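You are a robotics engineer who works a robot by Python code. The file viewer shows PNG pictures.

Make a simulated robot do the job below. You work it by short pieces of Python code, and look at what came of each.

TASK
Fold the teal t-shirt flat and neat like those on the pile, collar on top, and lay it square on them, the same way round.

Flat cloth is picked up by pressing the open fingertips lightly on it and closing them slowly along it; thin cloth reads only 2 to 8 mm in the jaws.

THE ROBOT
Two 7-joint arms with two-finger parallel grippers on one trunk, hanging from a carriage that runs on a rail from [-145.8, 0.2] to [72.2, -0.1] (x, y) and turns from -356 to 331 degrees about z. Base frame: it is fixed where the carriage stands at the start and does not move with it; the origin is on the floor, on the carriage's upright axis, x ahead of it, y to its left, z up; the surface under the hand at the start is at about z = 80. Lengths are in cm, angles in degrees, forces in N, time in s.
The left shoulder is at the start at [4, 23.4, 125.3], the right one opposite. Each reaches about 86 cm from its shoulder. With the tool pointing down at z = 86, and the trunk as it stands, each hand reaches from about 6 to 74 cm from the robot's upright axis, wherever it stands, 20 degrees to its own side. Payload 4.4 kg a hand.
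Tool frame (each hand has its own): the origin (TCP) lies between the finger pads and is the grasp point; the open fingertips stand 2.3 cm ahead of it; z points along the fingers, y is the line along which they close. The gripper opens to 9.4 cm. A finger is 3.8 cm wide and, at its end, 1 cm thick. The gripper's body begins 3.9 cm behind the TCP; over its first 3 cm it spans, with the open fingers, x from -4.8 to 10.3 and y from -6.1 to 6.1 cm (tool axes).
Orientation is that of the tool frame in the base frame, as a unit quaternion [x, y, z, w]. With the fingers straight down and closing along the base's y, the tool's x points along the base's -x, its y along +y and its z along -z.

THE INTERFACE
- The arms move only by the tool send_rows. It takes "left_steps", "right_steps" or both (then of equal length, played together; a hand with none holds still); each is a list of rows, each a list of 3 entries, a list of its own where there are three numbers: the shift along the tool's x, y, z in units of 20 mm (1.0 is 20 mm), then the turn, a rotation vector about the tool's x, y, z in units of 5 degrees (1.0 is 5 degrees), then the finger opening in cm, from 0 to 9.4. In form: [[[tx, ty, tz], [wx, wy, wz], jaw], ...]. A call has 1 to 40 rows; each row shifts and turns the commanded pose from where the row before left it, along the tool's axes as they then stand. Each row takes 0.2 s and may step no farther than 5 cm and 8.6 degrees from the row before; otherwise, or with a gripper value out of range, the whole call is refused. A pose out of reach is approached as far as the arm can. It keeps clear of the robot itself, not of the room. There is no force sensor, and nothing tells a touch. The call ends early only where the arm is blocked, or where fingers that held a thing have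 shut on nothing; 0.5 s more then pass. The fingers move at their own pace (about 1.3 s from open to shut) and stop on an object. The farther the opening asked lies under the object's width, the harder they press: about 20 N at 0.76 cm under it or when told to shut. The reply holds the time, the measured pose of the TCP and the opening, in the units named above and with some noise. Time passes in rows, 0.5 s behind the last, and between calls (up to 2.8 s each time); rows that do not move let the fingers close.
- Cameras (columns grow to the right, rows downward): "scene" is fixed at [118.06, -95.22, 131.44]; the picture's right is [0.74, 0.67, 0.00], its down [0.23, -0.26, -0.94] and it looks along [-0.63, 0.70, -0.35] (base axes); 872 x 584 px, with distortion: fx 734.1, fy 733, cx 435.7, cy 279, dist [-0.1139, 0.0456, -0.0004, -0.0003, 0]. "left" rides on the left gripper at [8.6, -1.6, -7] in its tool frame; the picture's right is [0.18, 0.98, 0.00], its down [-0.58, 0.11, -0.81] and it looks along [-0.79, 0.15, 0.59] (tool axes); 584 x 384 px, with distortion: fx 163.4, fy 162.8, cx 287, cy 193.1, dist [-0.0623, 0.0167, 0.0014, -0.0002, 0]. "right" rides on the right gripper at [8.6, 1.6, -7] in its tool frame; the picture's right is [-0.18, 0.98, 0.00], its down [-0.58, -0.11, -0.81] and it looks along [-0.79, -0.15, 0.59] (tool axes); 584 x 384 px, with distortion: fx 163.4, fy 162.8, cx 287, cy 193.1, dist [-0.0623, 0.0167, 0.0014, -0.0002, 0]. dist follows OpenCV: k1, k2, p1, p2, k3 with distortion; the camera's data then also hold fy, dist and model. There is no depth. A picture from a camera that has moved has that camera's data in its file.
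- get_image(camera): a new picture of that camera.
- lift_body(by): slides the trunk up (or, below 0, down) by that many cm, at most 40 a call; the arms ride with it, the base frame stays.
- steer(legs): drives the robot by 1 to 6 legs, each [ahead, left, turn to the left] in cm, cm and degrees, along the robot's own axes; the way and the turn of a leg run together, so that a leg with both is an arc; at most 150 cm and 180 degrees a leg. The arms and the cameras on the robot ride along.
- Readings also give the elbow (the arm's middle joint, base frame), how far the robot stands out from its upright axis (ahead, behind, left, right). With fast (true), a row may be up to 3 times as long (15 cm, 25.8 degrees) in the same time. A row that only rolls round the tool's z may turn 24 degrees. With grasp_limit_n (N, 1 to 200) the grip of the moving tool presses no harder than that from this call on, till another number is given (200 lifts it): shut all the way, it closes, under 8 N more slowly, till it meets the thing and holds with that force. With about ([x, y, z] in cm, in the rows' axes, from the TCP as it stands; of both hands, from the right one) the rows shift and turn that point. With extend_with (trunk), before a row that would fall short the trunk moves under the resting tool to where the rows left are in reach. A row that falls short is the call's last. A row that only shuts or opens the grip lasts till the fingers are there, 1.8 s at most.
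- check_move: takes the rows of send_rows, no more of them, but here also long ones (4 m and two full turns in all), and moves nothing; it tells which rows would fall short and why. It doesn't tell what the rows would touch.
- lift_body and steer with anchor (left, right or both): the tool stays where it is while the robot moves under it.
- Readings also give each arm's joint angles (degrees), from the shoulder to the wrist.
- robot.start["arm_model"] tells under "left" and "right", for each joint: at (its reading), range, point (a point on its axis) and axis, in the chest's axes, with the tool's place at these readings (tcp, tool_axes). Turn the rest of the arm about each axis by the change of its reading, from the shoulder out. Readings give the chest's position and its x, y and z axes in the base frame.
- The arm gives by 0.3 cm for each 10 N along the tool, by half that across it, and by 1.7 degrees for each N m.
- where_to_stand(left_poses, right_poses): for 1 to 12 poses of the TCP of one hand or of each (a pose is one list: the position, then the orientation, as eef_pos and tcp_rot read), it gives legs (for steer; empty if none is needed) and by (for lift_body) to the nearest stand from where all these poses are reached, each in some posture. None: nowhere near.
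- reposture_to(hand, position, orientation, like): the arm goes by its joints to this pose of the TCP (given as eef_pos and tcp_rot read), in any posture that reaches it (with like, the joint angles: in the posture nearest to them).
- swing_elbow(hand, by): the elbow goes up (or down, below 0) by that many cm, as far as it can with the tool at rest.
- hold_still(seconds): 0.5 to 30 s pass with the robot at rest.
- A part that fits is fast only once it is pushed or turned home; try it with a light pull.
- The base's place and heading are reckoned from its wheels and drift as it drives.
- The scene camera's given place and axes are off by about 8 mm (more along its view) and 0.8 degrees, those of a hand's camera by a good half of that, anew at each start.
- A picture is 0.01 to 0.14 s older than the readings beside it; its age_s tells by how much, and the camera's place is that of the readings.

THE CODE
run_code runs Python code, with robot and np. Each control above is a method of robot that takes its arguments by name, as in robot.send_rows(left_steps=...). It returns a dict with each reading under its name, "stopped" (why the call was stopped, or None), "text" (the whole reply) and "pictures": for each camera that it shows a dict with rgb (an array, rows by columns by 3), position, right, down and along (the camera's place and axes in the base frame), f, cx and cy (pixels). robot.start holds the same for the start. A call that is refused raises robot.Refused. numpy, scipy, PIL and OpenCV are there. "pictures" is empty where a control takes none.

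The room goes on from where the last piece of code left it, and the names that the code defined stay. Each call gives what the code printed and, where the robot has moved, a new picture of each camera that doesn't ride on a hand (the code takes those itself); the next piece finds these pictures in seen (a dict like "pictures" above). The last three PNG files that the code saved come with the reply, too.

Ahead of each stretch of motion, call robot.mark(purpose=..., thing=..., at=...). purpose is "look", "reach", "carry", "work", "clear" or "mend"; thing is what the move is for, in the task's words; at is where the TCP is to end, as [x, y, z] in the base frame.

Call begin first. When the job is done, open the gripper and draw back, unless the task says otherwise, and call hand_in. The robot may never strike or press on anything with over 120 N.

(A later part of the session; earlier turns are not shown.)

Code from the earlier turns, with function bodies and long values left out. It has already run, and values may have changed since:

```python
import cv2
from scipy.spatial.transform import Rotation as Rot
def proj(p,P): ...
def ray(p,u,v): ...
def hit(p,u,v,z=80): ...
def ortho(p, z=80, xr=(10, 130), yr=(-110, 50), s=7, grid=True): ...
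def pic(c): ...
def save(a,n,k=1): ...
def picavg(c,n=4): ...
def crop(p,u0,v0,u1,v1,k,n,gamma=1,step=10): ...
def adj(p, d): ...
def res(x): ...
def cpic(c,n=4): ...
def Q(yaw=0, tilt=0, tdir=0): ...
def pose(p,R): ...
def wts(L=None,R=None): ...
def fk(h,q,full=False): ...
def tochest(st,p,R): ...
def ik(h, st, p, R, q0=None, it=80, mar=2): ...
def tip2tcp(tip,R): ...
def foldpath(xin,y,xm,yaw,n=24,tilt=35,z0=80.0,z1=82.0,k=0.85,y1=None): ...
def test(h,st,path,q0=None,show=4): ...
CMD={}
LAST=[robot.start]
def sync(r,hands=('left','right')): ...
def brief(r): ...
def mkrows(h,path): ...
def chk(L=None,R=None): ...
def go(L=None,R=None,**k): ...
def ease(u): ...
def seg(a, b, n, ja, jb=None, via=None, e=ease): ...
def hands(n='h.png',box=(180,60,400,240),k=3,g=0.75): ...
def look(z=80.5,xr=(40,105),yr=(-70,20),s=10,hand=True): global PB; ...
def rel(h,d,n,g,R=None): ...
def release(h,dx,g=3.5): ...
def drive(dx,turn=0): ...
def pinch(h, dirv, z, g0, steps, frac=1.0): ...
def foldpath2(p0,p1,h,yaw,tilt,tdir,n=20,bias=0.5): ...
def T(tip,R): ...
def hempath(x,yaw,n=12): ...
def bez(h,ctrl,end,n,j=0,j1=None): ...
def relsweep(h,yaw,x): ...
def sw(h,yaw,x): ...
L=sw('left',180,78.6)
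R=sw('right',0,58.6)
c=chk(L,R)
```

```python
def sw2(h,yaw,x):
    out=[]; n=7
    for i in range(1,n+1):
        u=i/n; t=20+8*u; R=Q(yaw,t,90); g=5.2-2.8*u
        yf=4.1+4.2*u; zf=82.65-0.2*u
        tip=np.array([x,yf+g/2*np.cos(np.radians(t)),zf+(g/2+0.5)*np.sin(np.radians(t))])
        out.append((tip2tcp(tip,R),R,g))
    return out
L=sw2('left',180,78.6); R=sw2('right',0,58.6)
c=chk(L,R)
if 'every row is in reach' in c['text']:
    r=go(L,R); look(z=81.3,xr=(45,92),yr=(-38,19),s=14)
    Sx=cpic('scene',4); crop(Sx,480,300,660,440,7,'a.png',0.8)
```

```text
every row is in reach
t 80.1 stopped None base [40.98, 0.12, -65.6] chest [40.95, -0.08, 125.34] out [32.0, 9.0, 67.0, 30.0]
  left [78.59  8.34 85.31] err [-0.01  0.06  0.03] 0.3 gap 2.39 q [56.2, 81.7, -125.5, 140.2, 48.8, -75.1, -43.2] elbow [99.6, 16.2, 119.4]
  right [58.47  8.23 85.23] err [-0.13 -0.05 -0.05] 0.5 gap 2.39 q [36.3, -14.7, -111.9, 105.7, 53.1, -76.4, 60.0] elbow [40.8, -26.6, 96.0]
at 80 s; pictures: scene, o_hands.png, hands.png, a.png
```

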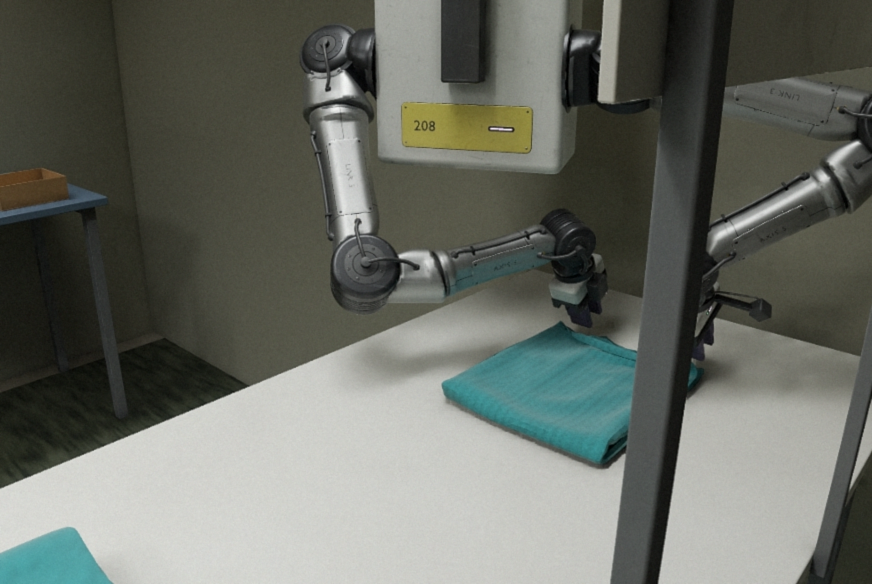

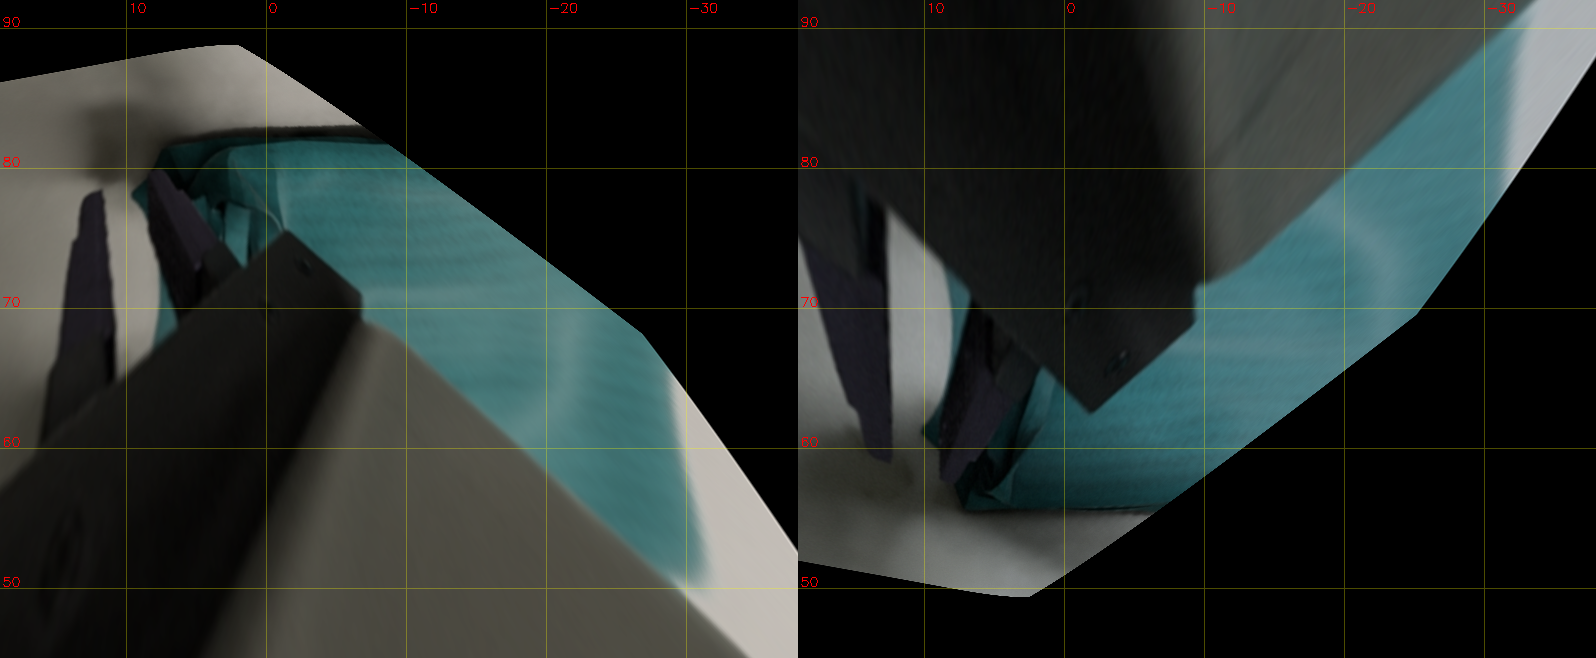

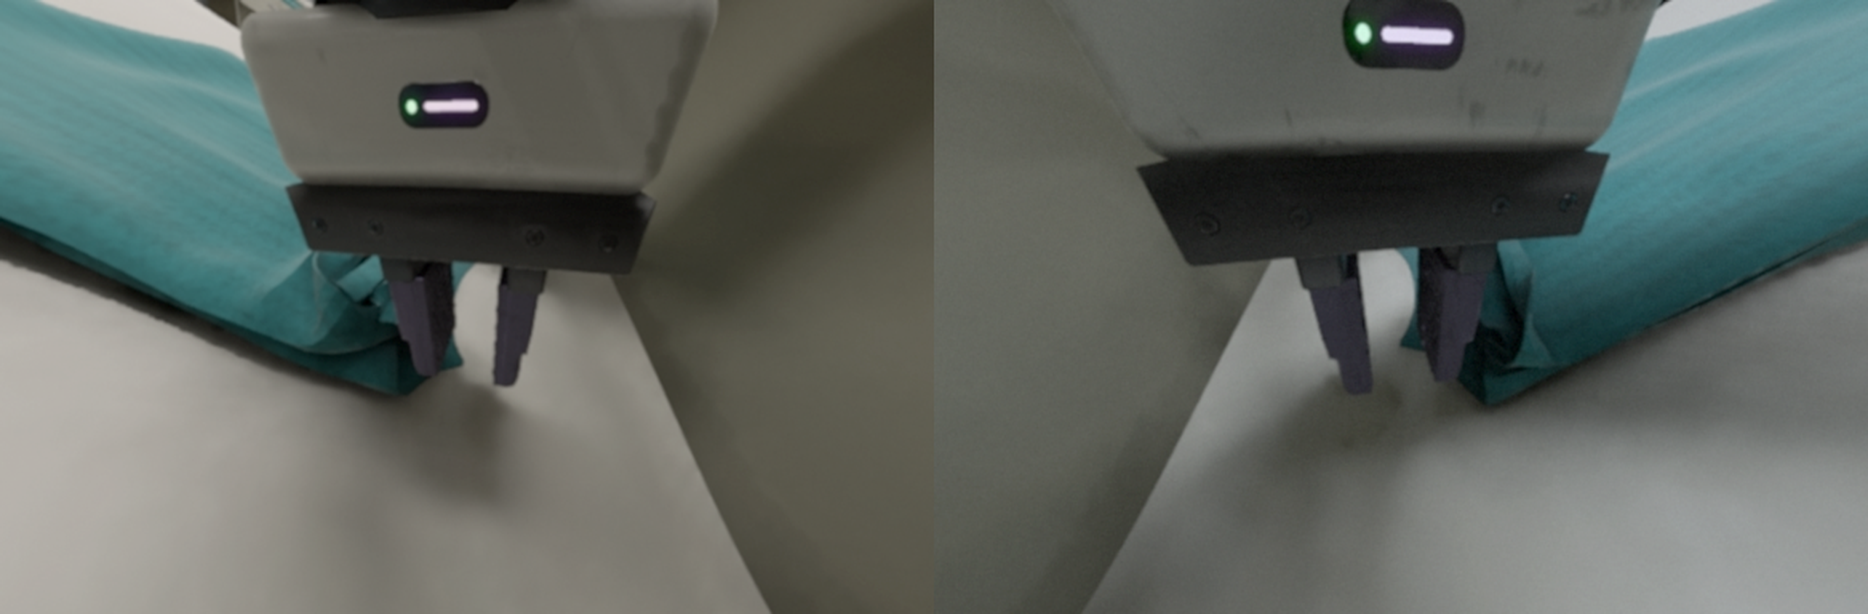

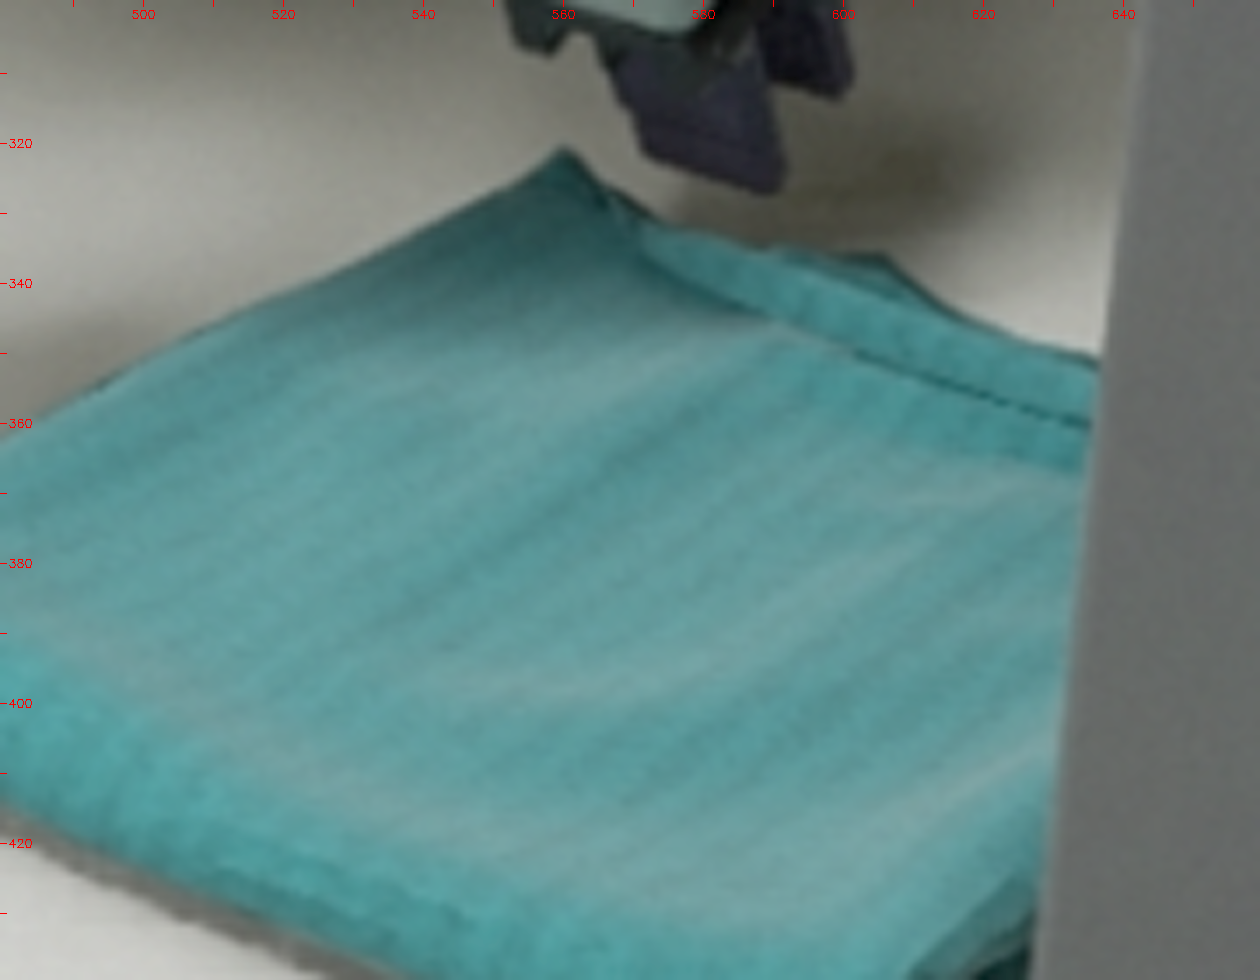

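```python
def Q2(yaw,px,oy):
    # fingertips pitched by px toward +x, then leaned by oy toward -y
    return Rot.from_euler('x',-oy,degrees=True)*Rot.from_euler('y',-px,degrees=True)*Q(yaw)
print(Q2(90,30,0).apply([0,0,1]).round(2),Q2(90,0,30).apply([0,0,1]).round(2))
qL=LAST[0]['left_joint angles']; qR=LAST[0]['right_joint angles']
def both(st,PL,PR,tag):
    global qL,qR
    print(tag,st)
    if PL: qL=test('left',st,PL,qL,show=max(1,len(PL)//2))
    if PR: qR=test('right',st,PR,qR,show=max(1,len(PR)//2))
def slide(s):
    c=(1-s)**2*np.array([68.6,-10])+2*s*(1-s)*np.array([66,-57])+s*s*np.array([43,-57]); a=90*min(1,s/0.85)
    Rz=Rot.from_euler('z',a,degrees=True)
    return [T(np.r_[c,81]+Rz.apply([dx,-1,0]),Q(yw+a)) for dx,yw in ((8.5,180),(-8.5,0))]
SS=[slide(s) for s in np.linspace(0,1,9)]
both((41,-65.6,125.3),[s[0] for s in SS],[s[1] for s in SS],'slide')
def pair(x,yc,z,px,oy,dz=0): return T((x,yc+10.5,z+dz),Q2(-90,px,oy)),T((x,yc-10.5,z),Q2(90,px,oy))
PP=[pair(16,-57,88,0,0),pair(22,-57,86,30,0),pair(30.5,-57,80.5,58,0),pair(29,-58,92,35,0),pair(26,-60,106,5,5),pair(22,-68,100,-5,20),pair(18,-76,91,-15,32)]
both((13,-63,112),[p[0] for p in PP],[p[1] for p in PP],'pick')
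for st in [(62,-63,112),(60,-60,108),(58,-57,108),(64,-66,108)]:
    for yc in (-75,-77):
        PP=[pair(63,yc,89,-15,32)]
        both(st,[p[0] for p in PP],[p[1] for p in PP],'lay %d'%yc)
```

```text
[ 0.5   0.   -0.87] [ 0.   -0.5  -0.87]
slide (41, -65.6, 125.3)
   left 0 [ 77.1 -11.   83.3] [  61.   65. -116.  134.   41.  -65.  -32.] 0.0 [100.   6. 115.]
   left 4 [ 66.8 -39.1  83.3] [ 63.  25. -96.  95.  63. -76.  13.] 0.01 [ 89. -17. 109.]
   left 8 [ 44.  -48.5  83.3] [ 58. -12. -91.  61.  60. -81.  51.] 0.01 [ 67. -26. 106.]
   right 0 [ 60.1 -11.   83.3] [  54.   -7. -111.  107.   51.  -88.   57.] 0.0 [ 40. -37. 103.]
   right 4 [ 56.6 -52.6  83.3] [  75.   18. -111.   77.   81.  -63.  -54.] 0.0 [ 28. -49. 115.]
   right 8 [ 44.  -65.5  83.3] [  75.   30. -109.   65.   89.  -61. -118.] 0.01 [ 20. -50. 115.]
pick (13, -63, 112)
   left 0 [ 16.  -46.5  90.3] [  73.  -10.  -79.   81.   71. -100.   61.] 0.0 [ 43. -28. 102.]
   left 3 [ 27.7 -47.5  93.9] [  93.   -8. -102.   81.   78. -109.   60.] 0.0 [ 45. -29. 113.]
   left 6 [ 18.6 -64.3  92.9] [ 80. -12. -84.  56.  67. -58.  39.] 0.01 [ 42. -29. 106.]
   right 0 [ 16.  -67.5  90.3] [  94.   40. -106.   79.   95.  -78. -115.] 0.02 [-12. -51. 113.]
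   right 3 [ 27.7 -68.5  93.9] [  88.   37.  -95.   74.  108.  -53. -123.] 0.0 [ -9. -52. 111.]
   right 6 [ 18.6 -85.3  92.9] [  91.   14. -118.   29.   81.  -66. -126.] 0.01 [  5. -50. 111.]
lay -75 (62, -63, 112)
   left 0 [ 63.6 -63.3  90.9] [ 78. -16. -86.  56.  64. -57.  44.] 0.0 [ 88. -30. 105.]
   right 0 [ 63.6 -84.3  90.9] [  94.   23. -121.   45.   77.  -65. -118.] 0.02 [ 48. -51. 113.]
lay -77 (62, -63, 112)
   left 0 [ 63.6 -65.3  90.9] [ 78. -20. -84.  47.  67. -55.  38.] 0.01 [ 86. -30. 105.]
   right 0 [ 63.6 -86.3  90.9] [  91.   19. -119.   33.   80.  -63. -126.] 0.0 [ 51. -51. 111.]
lay -75 (60, -60, 108)
   left 0 [ 63.6 -63.3  90.9] [ 81. -18. -83.  55.  68. -59.  40.] 0.01 [ 87. -29. 103.]
   right 0 [ 63.6 -84.3  90.9] [  98.   27. -121.   49.   78.  -69. -117.] 0.01 [ 46. -52. 111.]
lay -77 (60, -60, 108)
   left 0 [ 63.6 -65.3  90.9] [ 86. -21. -90.  46.  79. -54.  35.] 0.09 [ 85. -29. 105.]
   right 0 [ 63.6 -86.3  90.9] [  96.   23. -120.   39.   80.  -67. -123.] 0.02 [ 49. -52. 110.]
lay -75 (58, -57, 108)
   left 0 [ 63.6 -63.3  90.9] [ 86. -19. -90.  52.  78. -54.  37.] 0.0 [ 86. -28. 105.]
   right 0 [ 63.6 -84.3  90.9] [  99.   29. -122.   51.   77.  -69. -115.] 0.01 [ 46. -53. 112.]
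lay -77 (58, -57, 108)
   left 0 [ 63.6 -65.3  90.9] [ 85. -21. -90.  47.  79. -52.  33.] 0.85 [ 84. -28. 105.]
   right 0 [ 63.6 -86.3  90.9] [  96.   26. -121.   41.   79.  -68. -121.] 0.01 [ 48. -53. 110.]
lay -75 (64, -66, 108)
   left 0 [ 63.6 -63.3  90.9] [ 88. -14. -94.  59.  74. -54.  51.] 0.01 [ 90. -32. 106.]
   right 0 [ 63.6 -84.3  90.9] [  97.   22. -120.   44.   79.  -67. -122.] 0.0 [ 49. -50. 111.]
lay -77 (64, -66, 108)
   left 0 [ 63.6 -65.3  90.9] [ 87. -17. -92.  51.  76. -54.  44.] 0.01 [ 88. -32. 106.]
   right 0 [ 63.6 -86.3  90.9] [  94.   17. -118.   31.   81.  -65. -130.] 0.0 [ 52. -50. 109.]
at 80 s; pictures: none, as the robot has not moved
```

```python
robot.mark(purpose='reach',thing='teal t-shirt (fingertips on the folded shirt)',at=[77.7,-11,83.25])
eL=T((77.7,-11,80.95),Q(180)); eR=T((59.7,-11,80.95),Q(0))
L=bez('left',[(78.5,6,90),(77.7,-11,91)],eL,14,2.4,9.0)
R=bez('right',[(58.7,5,89.5),(59.7,-11,90.5)],eR,14,2.4,9.0)
# open early, so that the jaws are still when they land
for P in (L,R):
    for i in range(14): P[i]=(P[i][0],P[i][1],min(9.0,2.4+0.9*(i+1)))
c=chk(L,R)
if 'every row is in reach' in c['text']:
    r=go(L,R); look(z=81.3,xr=(45,92),yr=(-38,19),s=14)
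```

```text
left hand would fall short: row 4, 5 (row 4: joint 4 at its end (1 is at the shoulder); short by 0.8 cm and 1.0 degrees; another posture of the arm reaches the last pose; with extend_with the robot looks for a place from which the rows are in reach)
at 80 s; pictures: scene
```

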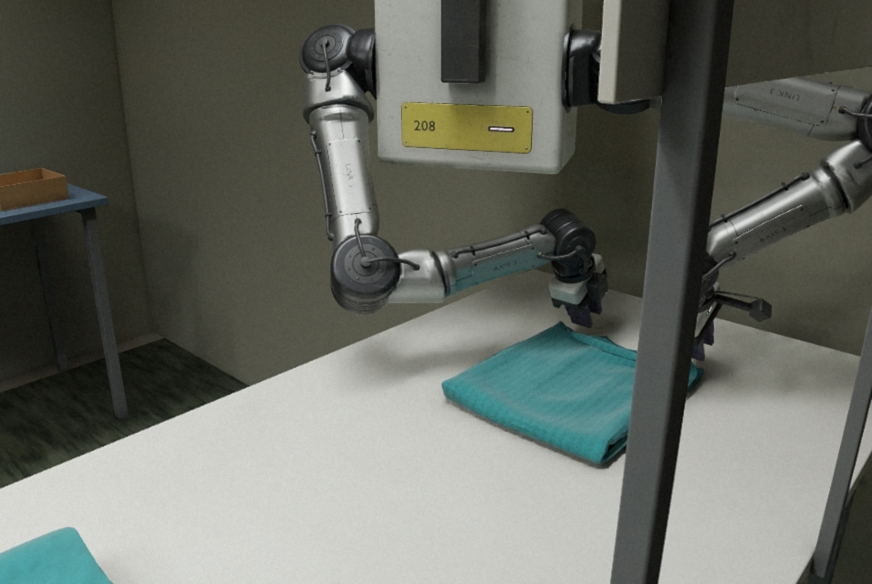

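```python
from scipy.interpolate import PchipInterpolator
def spline(keys,n,Rf):
    # keys: rows of [u, tip x, y, z, jaw, angles...]; Rf(angles) -> orientation
    K=np.array(keys,float); f=PchipInterpolator(K[:,0],K[:,1:],axis=0); out=[]; jp=K[0,4]
    for i in range(1,n+1):
        v=f(ease(i/n)); R=Rf(*v[4:]); j=float(v[3])
        if abs(j-jp)<0.32 and i<n: j=jp
        jp=j; out.append((tip2tcp(v[:3],R),R,j))
    return out
def tipof(h): return CMD[h][0]+2.3*CMD[h][1].apply([0,0,1])
def mk(h,yaw,x,xm):
    t=tipof(h)
    return spline([[0,*t,2.4,28],[0.18,xm,6.5,85.6,2.4,27],[0.45,xm,-3,85.8,5,16],[0.78,x,-10.6,84.6,9,1],[1,x,-11,80.95,9,0]],15,lambda a:Q(yaw,a,90))
L=mk('left',180,77.7,80); R=mk('right',0,59.7,59)
c=chk(L,R)
if 'every row is in reach' in c['text']:
    r=go(L,R); look(z=81.3,xr=(45,92),yr=(-38,19),s=14)
```

```text
every row is in reach
t 83.6 stopped None base [40.98, 0.12, -65.6] chest [40.95, -0.09, 125.4] out [42.0, 9.0, 64.0, 30.0]
  left [ 77.67 -11.03  83.44] err [-0.03 -0.03  0.19] 0.3 gap 9.01 q [58.1, 66.7, -111.6, 133.3, 42.0, -65.8, -34.4] elbow [100.1, 6.9, 115.2]
  right [ 59.67 -11.01  83.42] err [-0.03 -0.01  0.17] 0.4 gap 8.97 q [54.2, -6.7, -111.6, 108.2, 51.4, -87.5, 57.0] elbow [40.1, -37.0, 102.9]
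at 84 s; pictures: scene, o_scene.png, o_hands.png, hands.png
```

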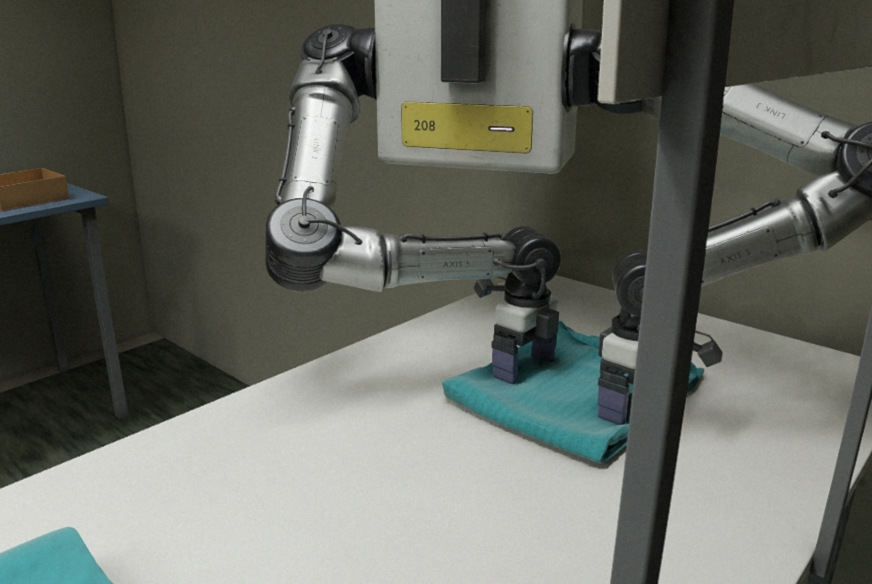

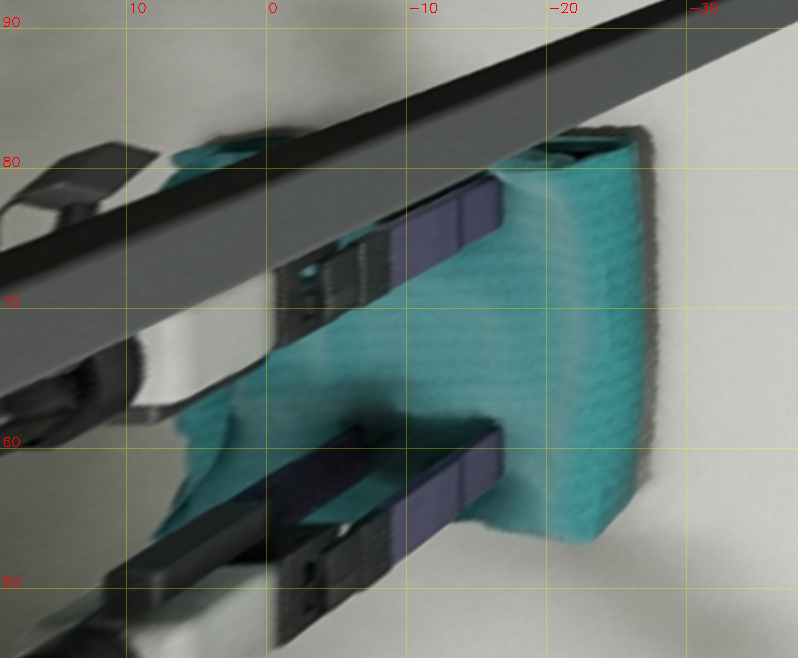

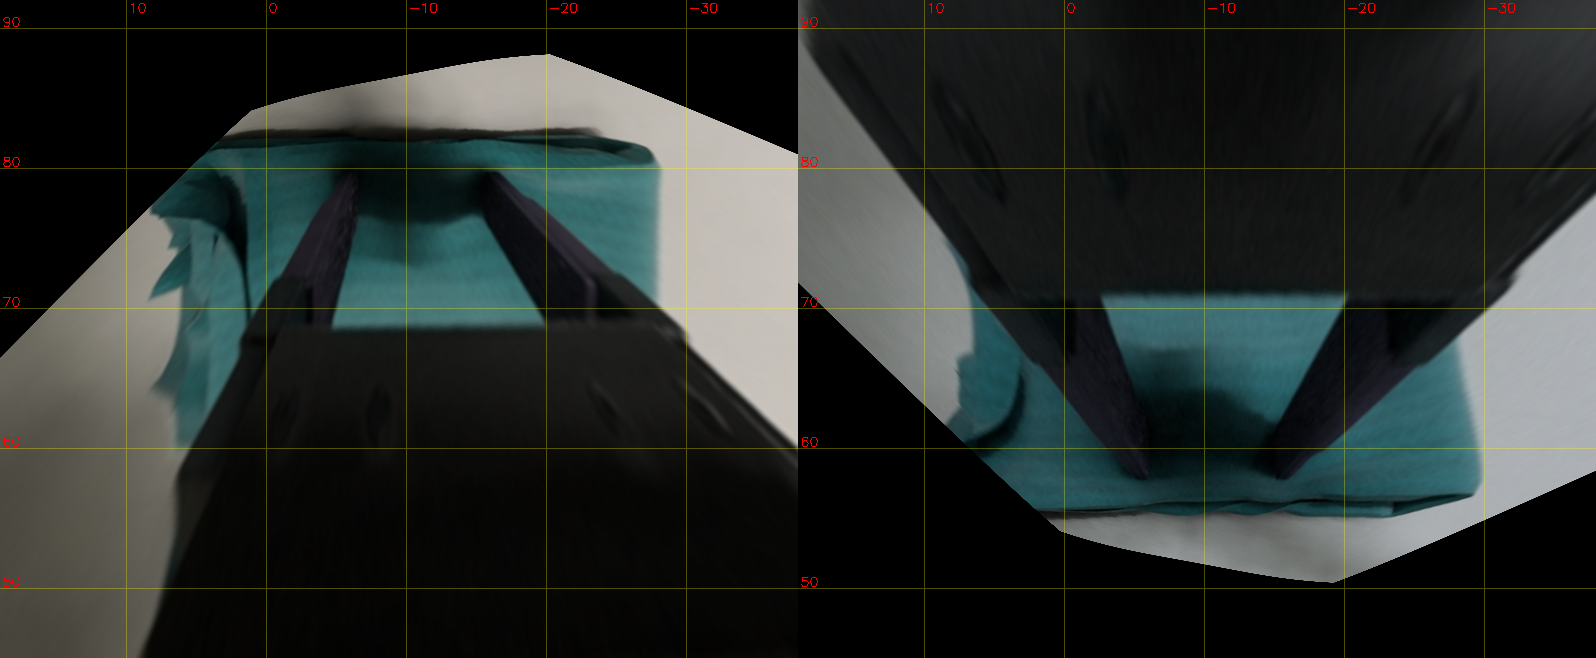

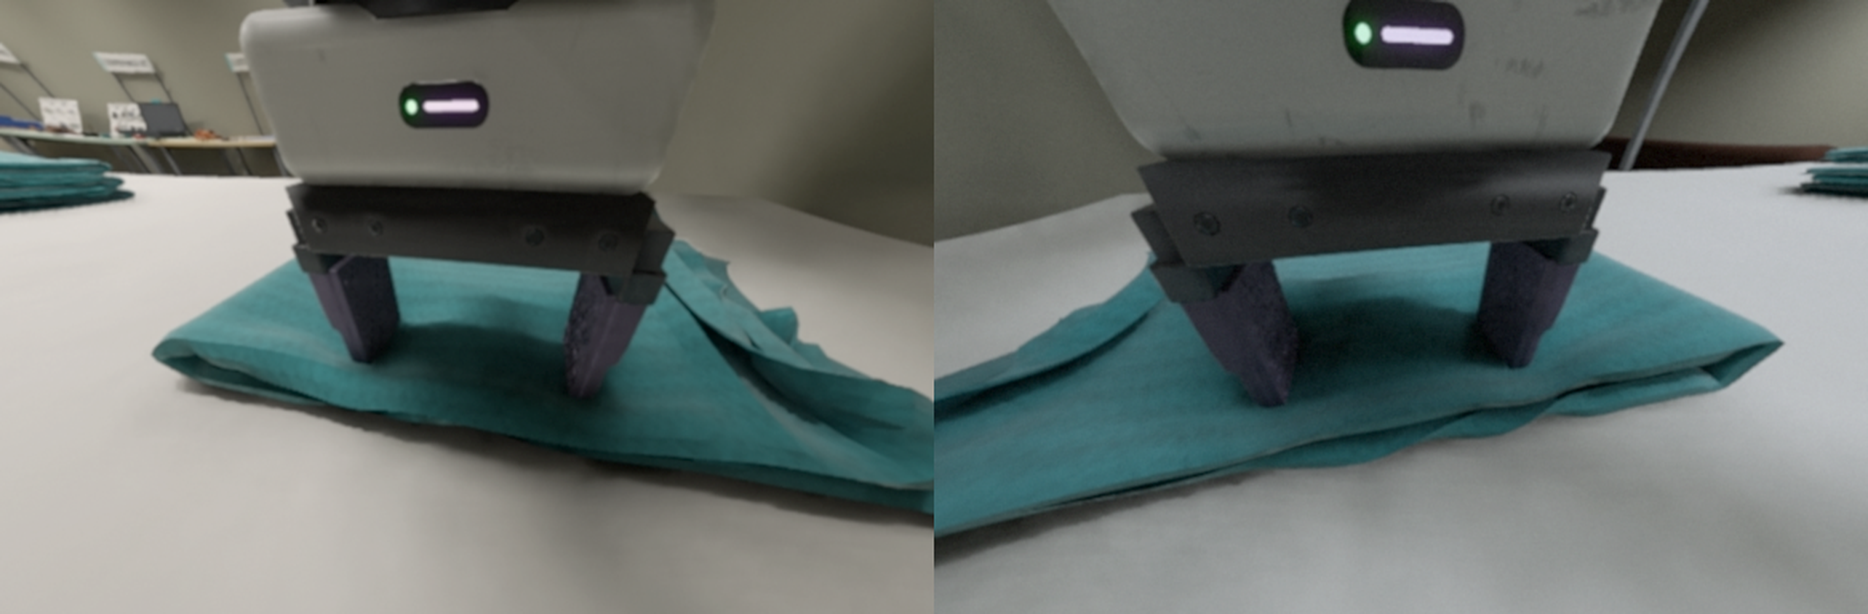

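```python
robot.mark(purpose='carry',thing='teal t-shirt (slide its collar end over the table edge)',at=[42.7,-66,83.3])
def slide(s):
    c=(1-s)**2*np.array([68.7,-11])+2*s*(1-s)*np.array([64,-57])+s*s*np.array([42.8,-57]); u=min(1,s/0.88); a=90*(0.5*u+0.5*u*u*(3-2*u))
    Rz=Rot.from_euler('z',a,degrees=True)
    return [T(np.r_[c,81.0]+Rz.apply([dx,0,0]),Q(yw+a))+(9.0,) for dx,yw in ((9,180),(-9,0))]
S1=[slide(0.25*ease(i/10)) for i in range(1,11)]
S2=[slide(0.25+0.75*ease(i/22)) for i in range(1,23)]
c=chk([s[0] for s in S1+S2],[s[1] for s in S1+S2])
if 'every row is in reach' in c['text']:
    r=go([s[0] for s in S1],[s[1] for s in S1]); look(z=81.3,xr=(40,95),yr=(-60,0),s=13)
```

```text
every row is in reach
t 86.2 stopped None base [40.98, 0.12, -65.6] chest [40.97, -0.06, 125.36] out [46.0, 9.0, 54.0, 37.0]
  left [ 73.72 -27.78  83.41] err [0.03 0.03 0.11] 0.3 gap 9.04 q [62.4, 44.0, -101.2, 113.8, 58.3, -71.9, -16.2] elbow [96.2, -7.2, 111.3]
  right [ 56.95 -34.38  83.46] err [-0.    0.06  0.16] 0.4 gap 9.01 q [69.7, 14.8, -110.3, 102.8, 64.0, -71.2, 8.6] elbow [29.4, -47.5, 111.5]
at 86 s; pictures: scene, o_scene.png, o_hands.png, hands.png
```

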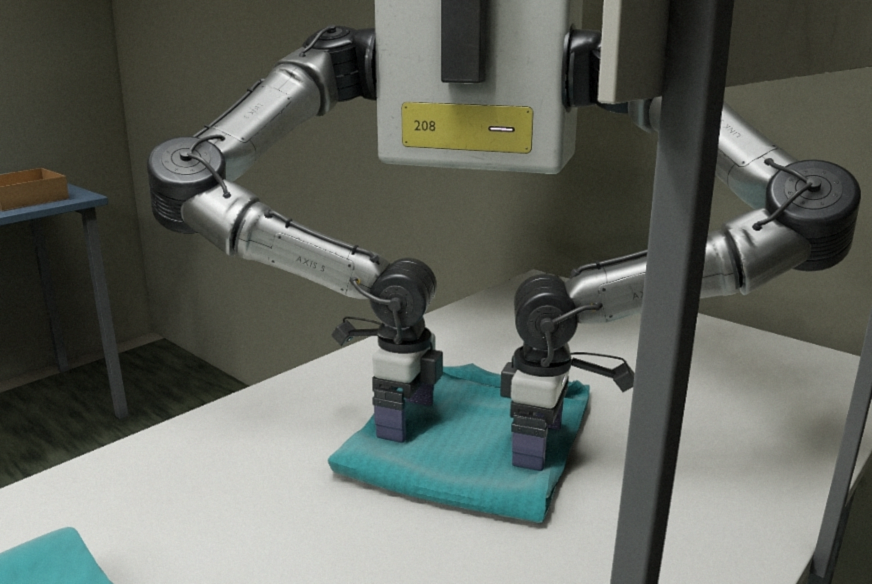

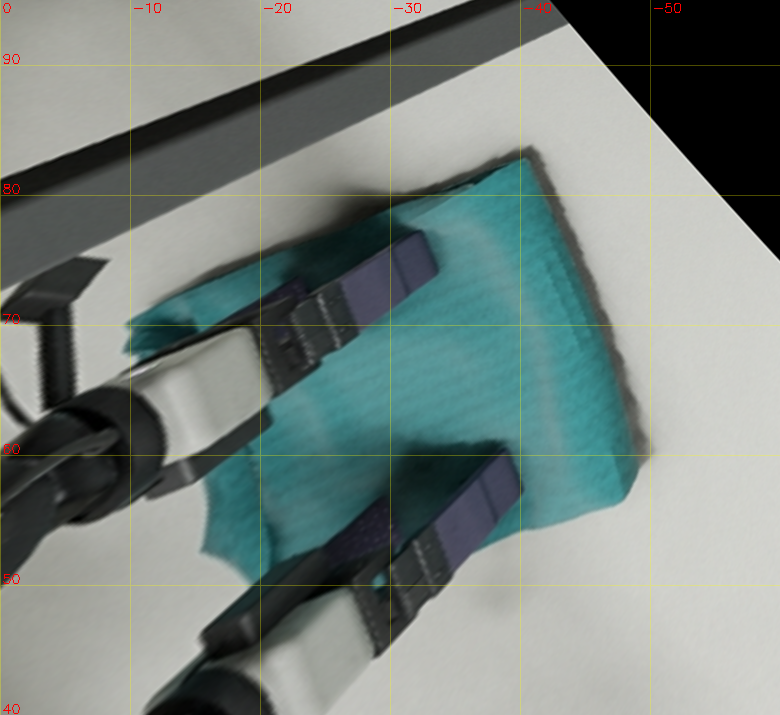

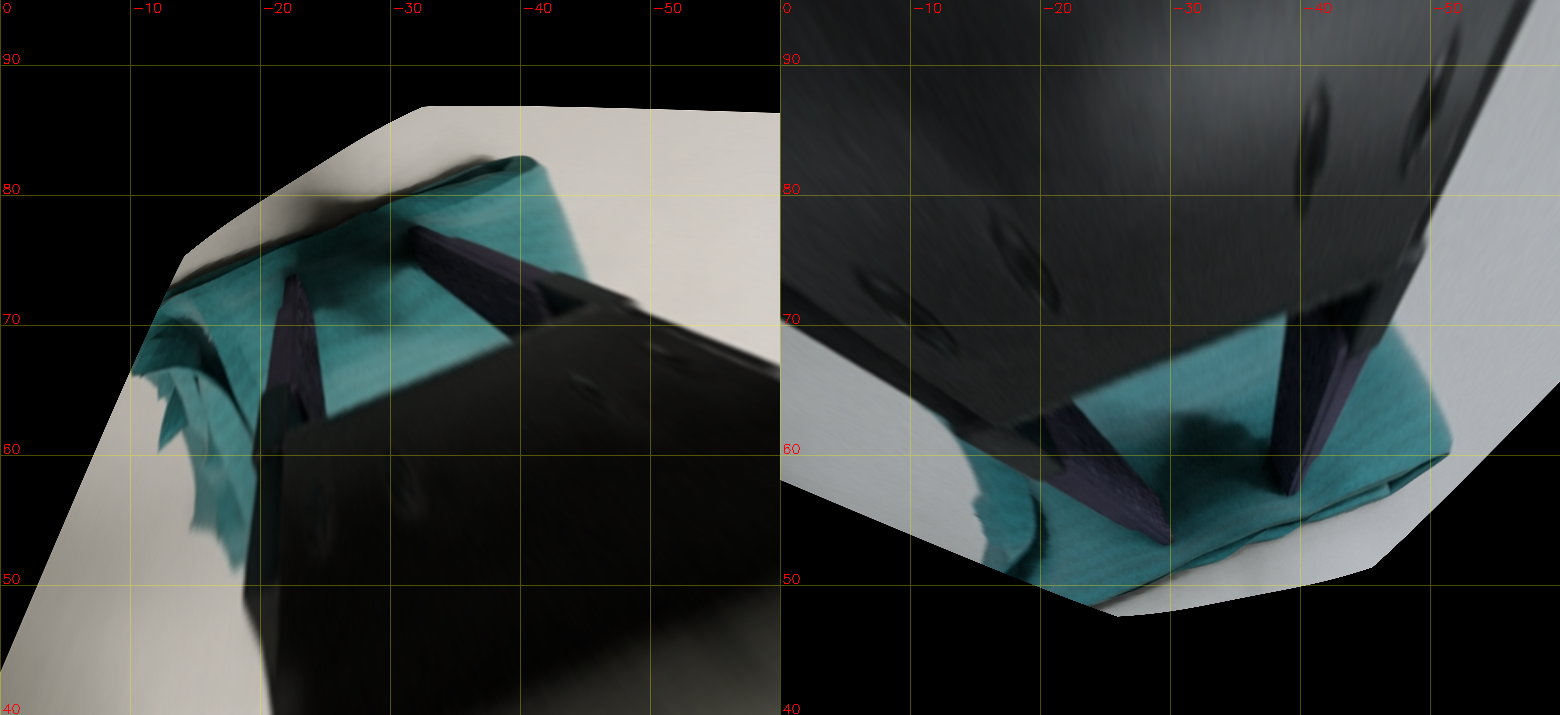

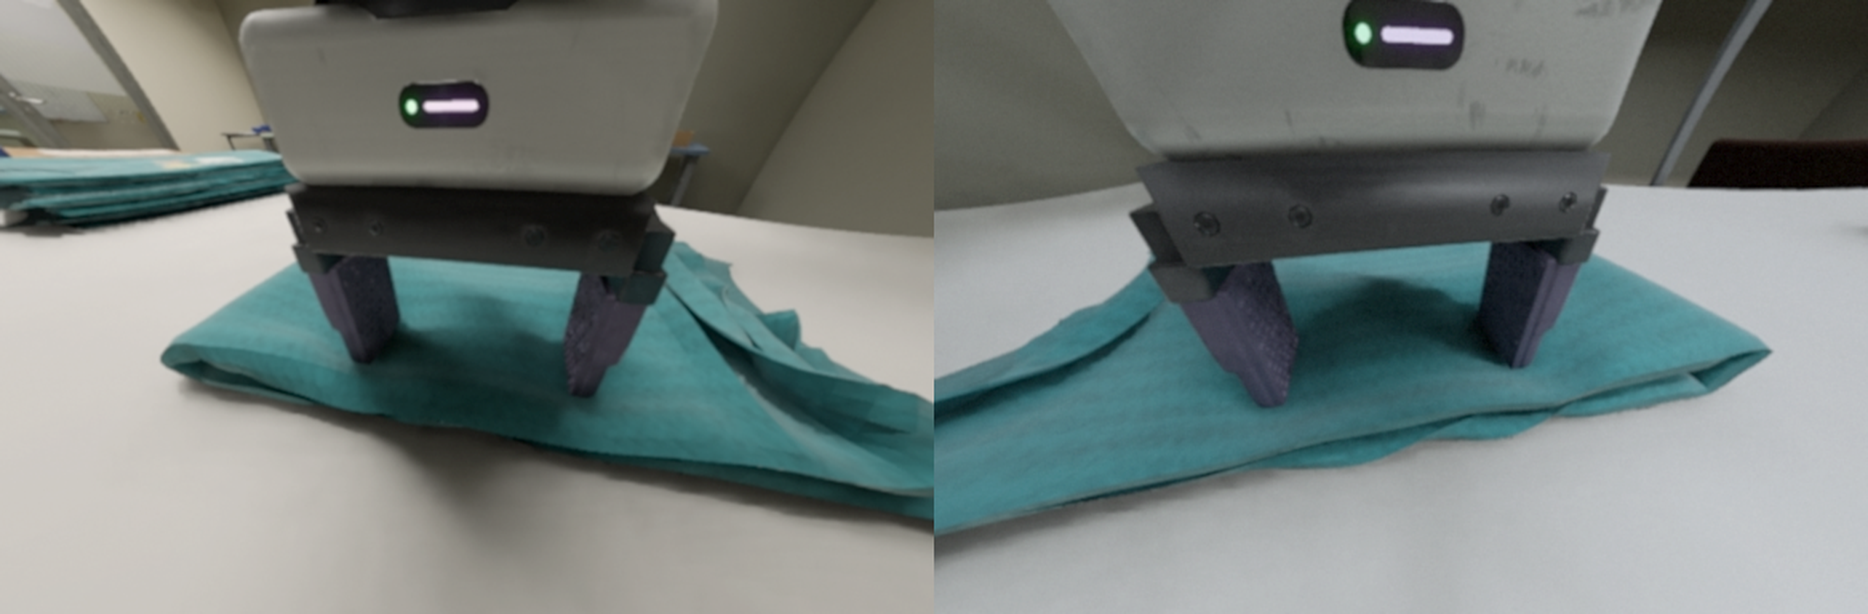

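```python
r=go([s[0] for s in S2],[s[1] for s in S2]); look(z=81.3,xr=(15,75),yr=(-90,-30),s=13)
```

```text
t 91.3 stopped None base [40.98, 0.12, -65.6] chest [40.99, -0.12, 125.31] out [71.0, 9.0, 30.0, 48.0]
  left [ 42.85 -48.08  83.43] err [ 0.05 -0.08  0.13] 0.3 gap 9.04 q [56.4, -12.8, -88.2, 61.0, 56.8, -82.6, 51.0] elbow [66.0, -25.9, 105.6]
  right [ 42.81 -66.15  83.46] err [ 0.01 -0.15  0.16] 0.0 gap 9.01 q [74.6, 31.2, -108.0, 65.3, 88.2, -61.1, -118.8] elbow [19.3, -49.7, 115.5]
at 92 s; pictures: scene, o_scene.png, o_hands.png, hands.png
```

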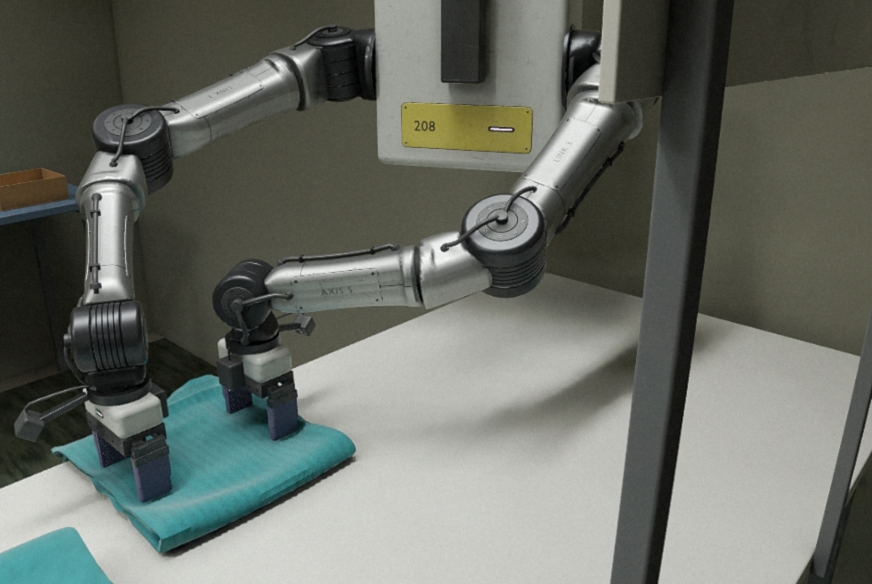

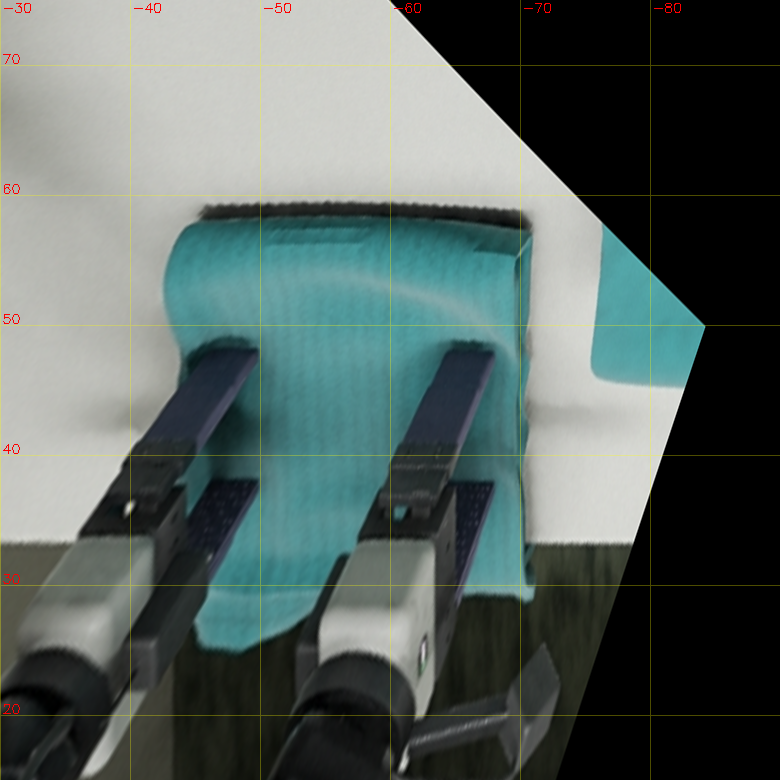

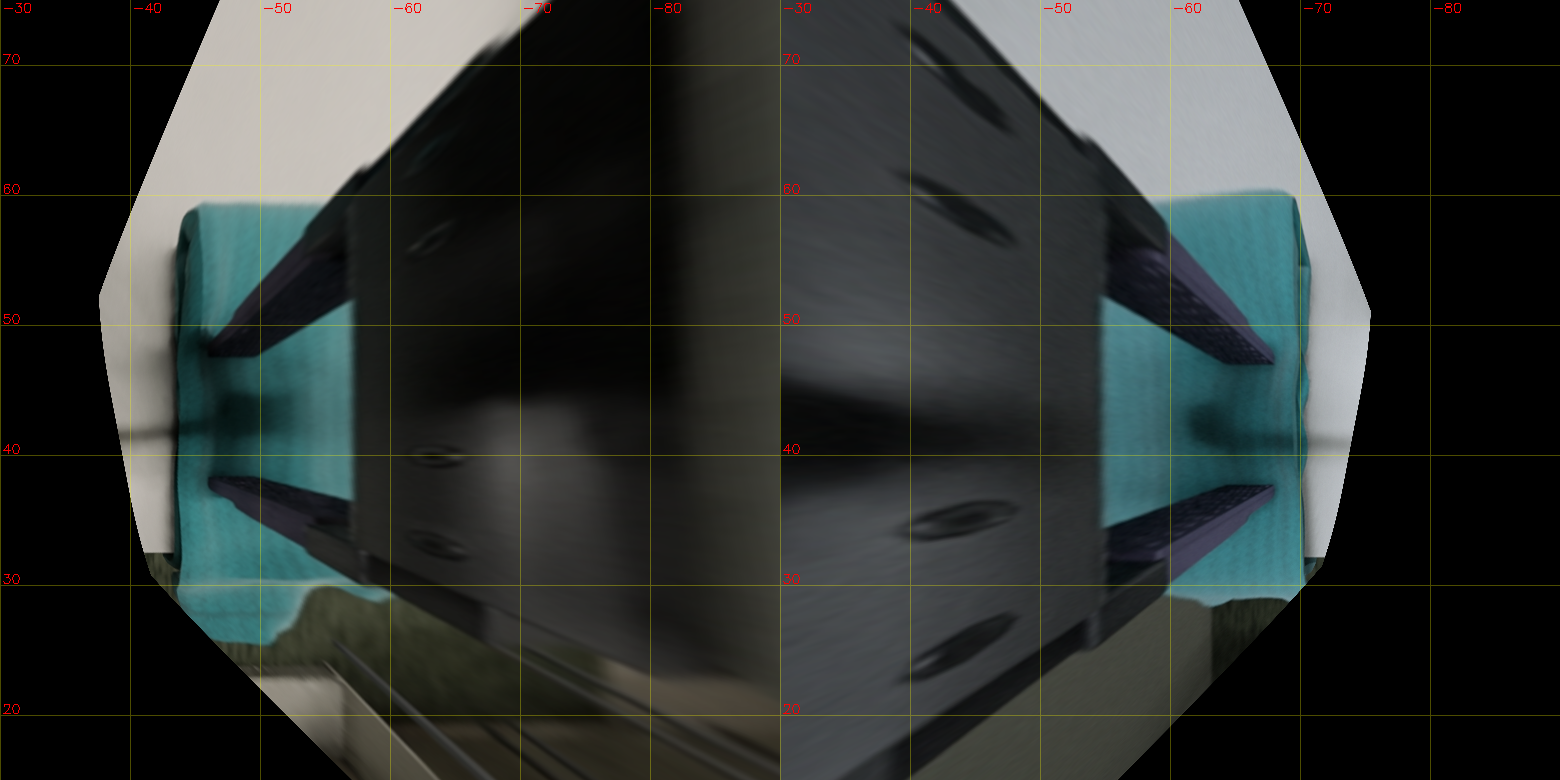

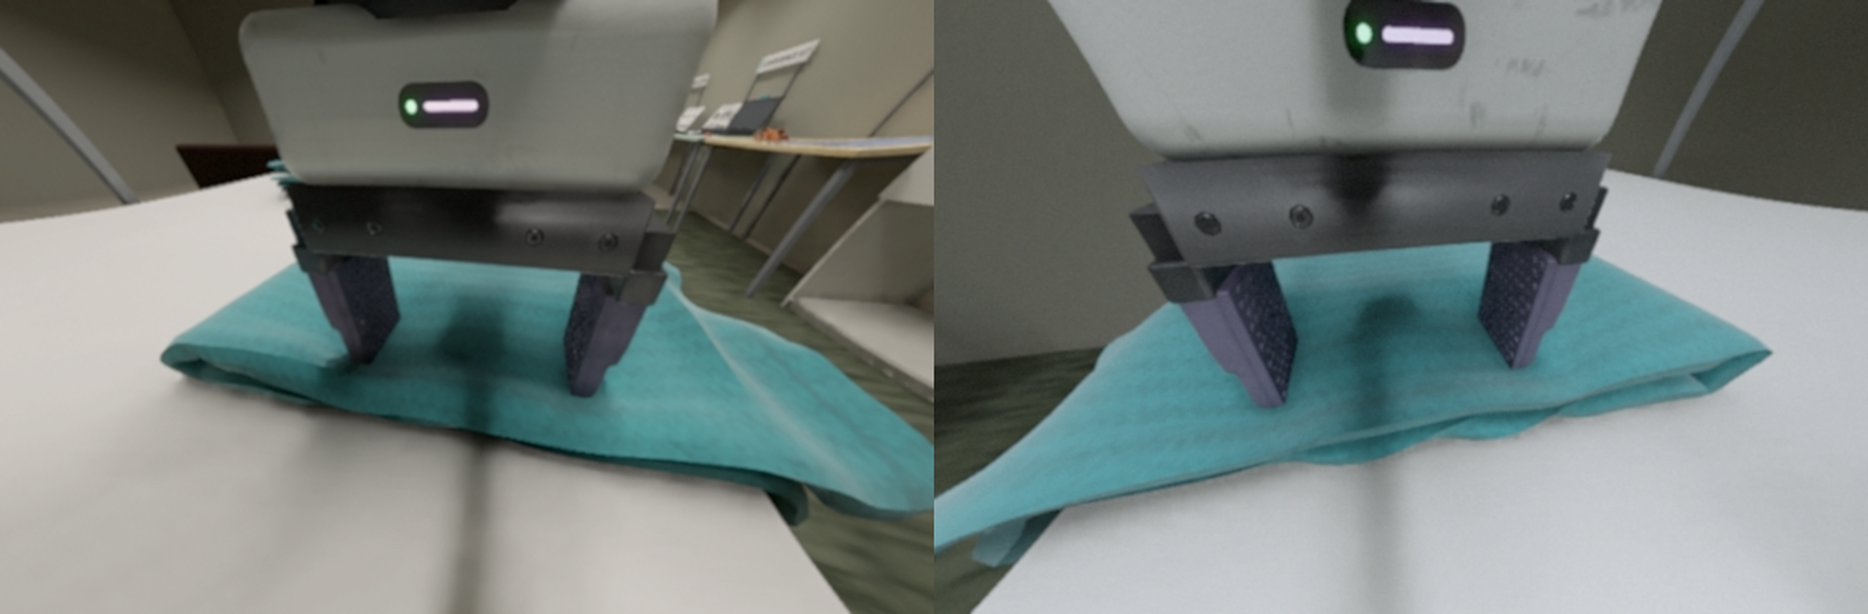

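```python
def profile(p,y,xr=(20,42),zr=(72,88),s=40,g=0.7):
    xs=np.arange(xr[0],xr[1],1/s); zs=np.arange(zr[1],zr[0],-1/s)
    Z,X=np.meshgrid(zs,xs,indexing='ij')
    uv=proj(p,np.stack([X,np.full_like(X,y),Z],-1)).astype(np.float32)
    im=cv2.remap(np.ascontiguousarray(p['rgb']),uv[...,0],uv[...,1],cv2.INTER_CUBIC); im=(255*(im/255.)**g).astype(np.uint8); ov=im.copy()
    for x in range(int(xr[0]),int(xr[1])+1,2):
        c=int((x-xr[0])*s); cv2.line(ov,(c,0),(c,im.shape[0]),(255,255,0),1)
        for I in (im,ov): cv2.putText(I,str(x),(c+2,12),0,0.45,(255,0,0),1)
    for z in range(int(zr[0]),int(zr[1])+1,2):
        c=int((zr[1]-z)*s); cv2.line(ov,(0,c),(im.shape[1],c),(255,255,0),1)
        for I in (im,ov): cv2.putText(I,str(z),(2,c-2),0,0.45,(255,0,0),1)
    return cv2.addWeighted(im,0.75,ov,0.25,0)
PB={c:cpic(c,10) for c in ['left','right','scene']}
save(np.hstack([profile(PB['left'],-43.9),profile(PB['right'],-70.3)]),'a.png')
save(profile(PB['scene'],-70.3),'b.png')
crop(PB['scene'],30,360,260,520,6,'c.png',0.8)
```

```text
at 92 s; pictures: a.png, b.png, c.png
```

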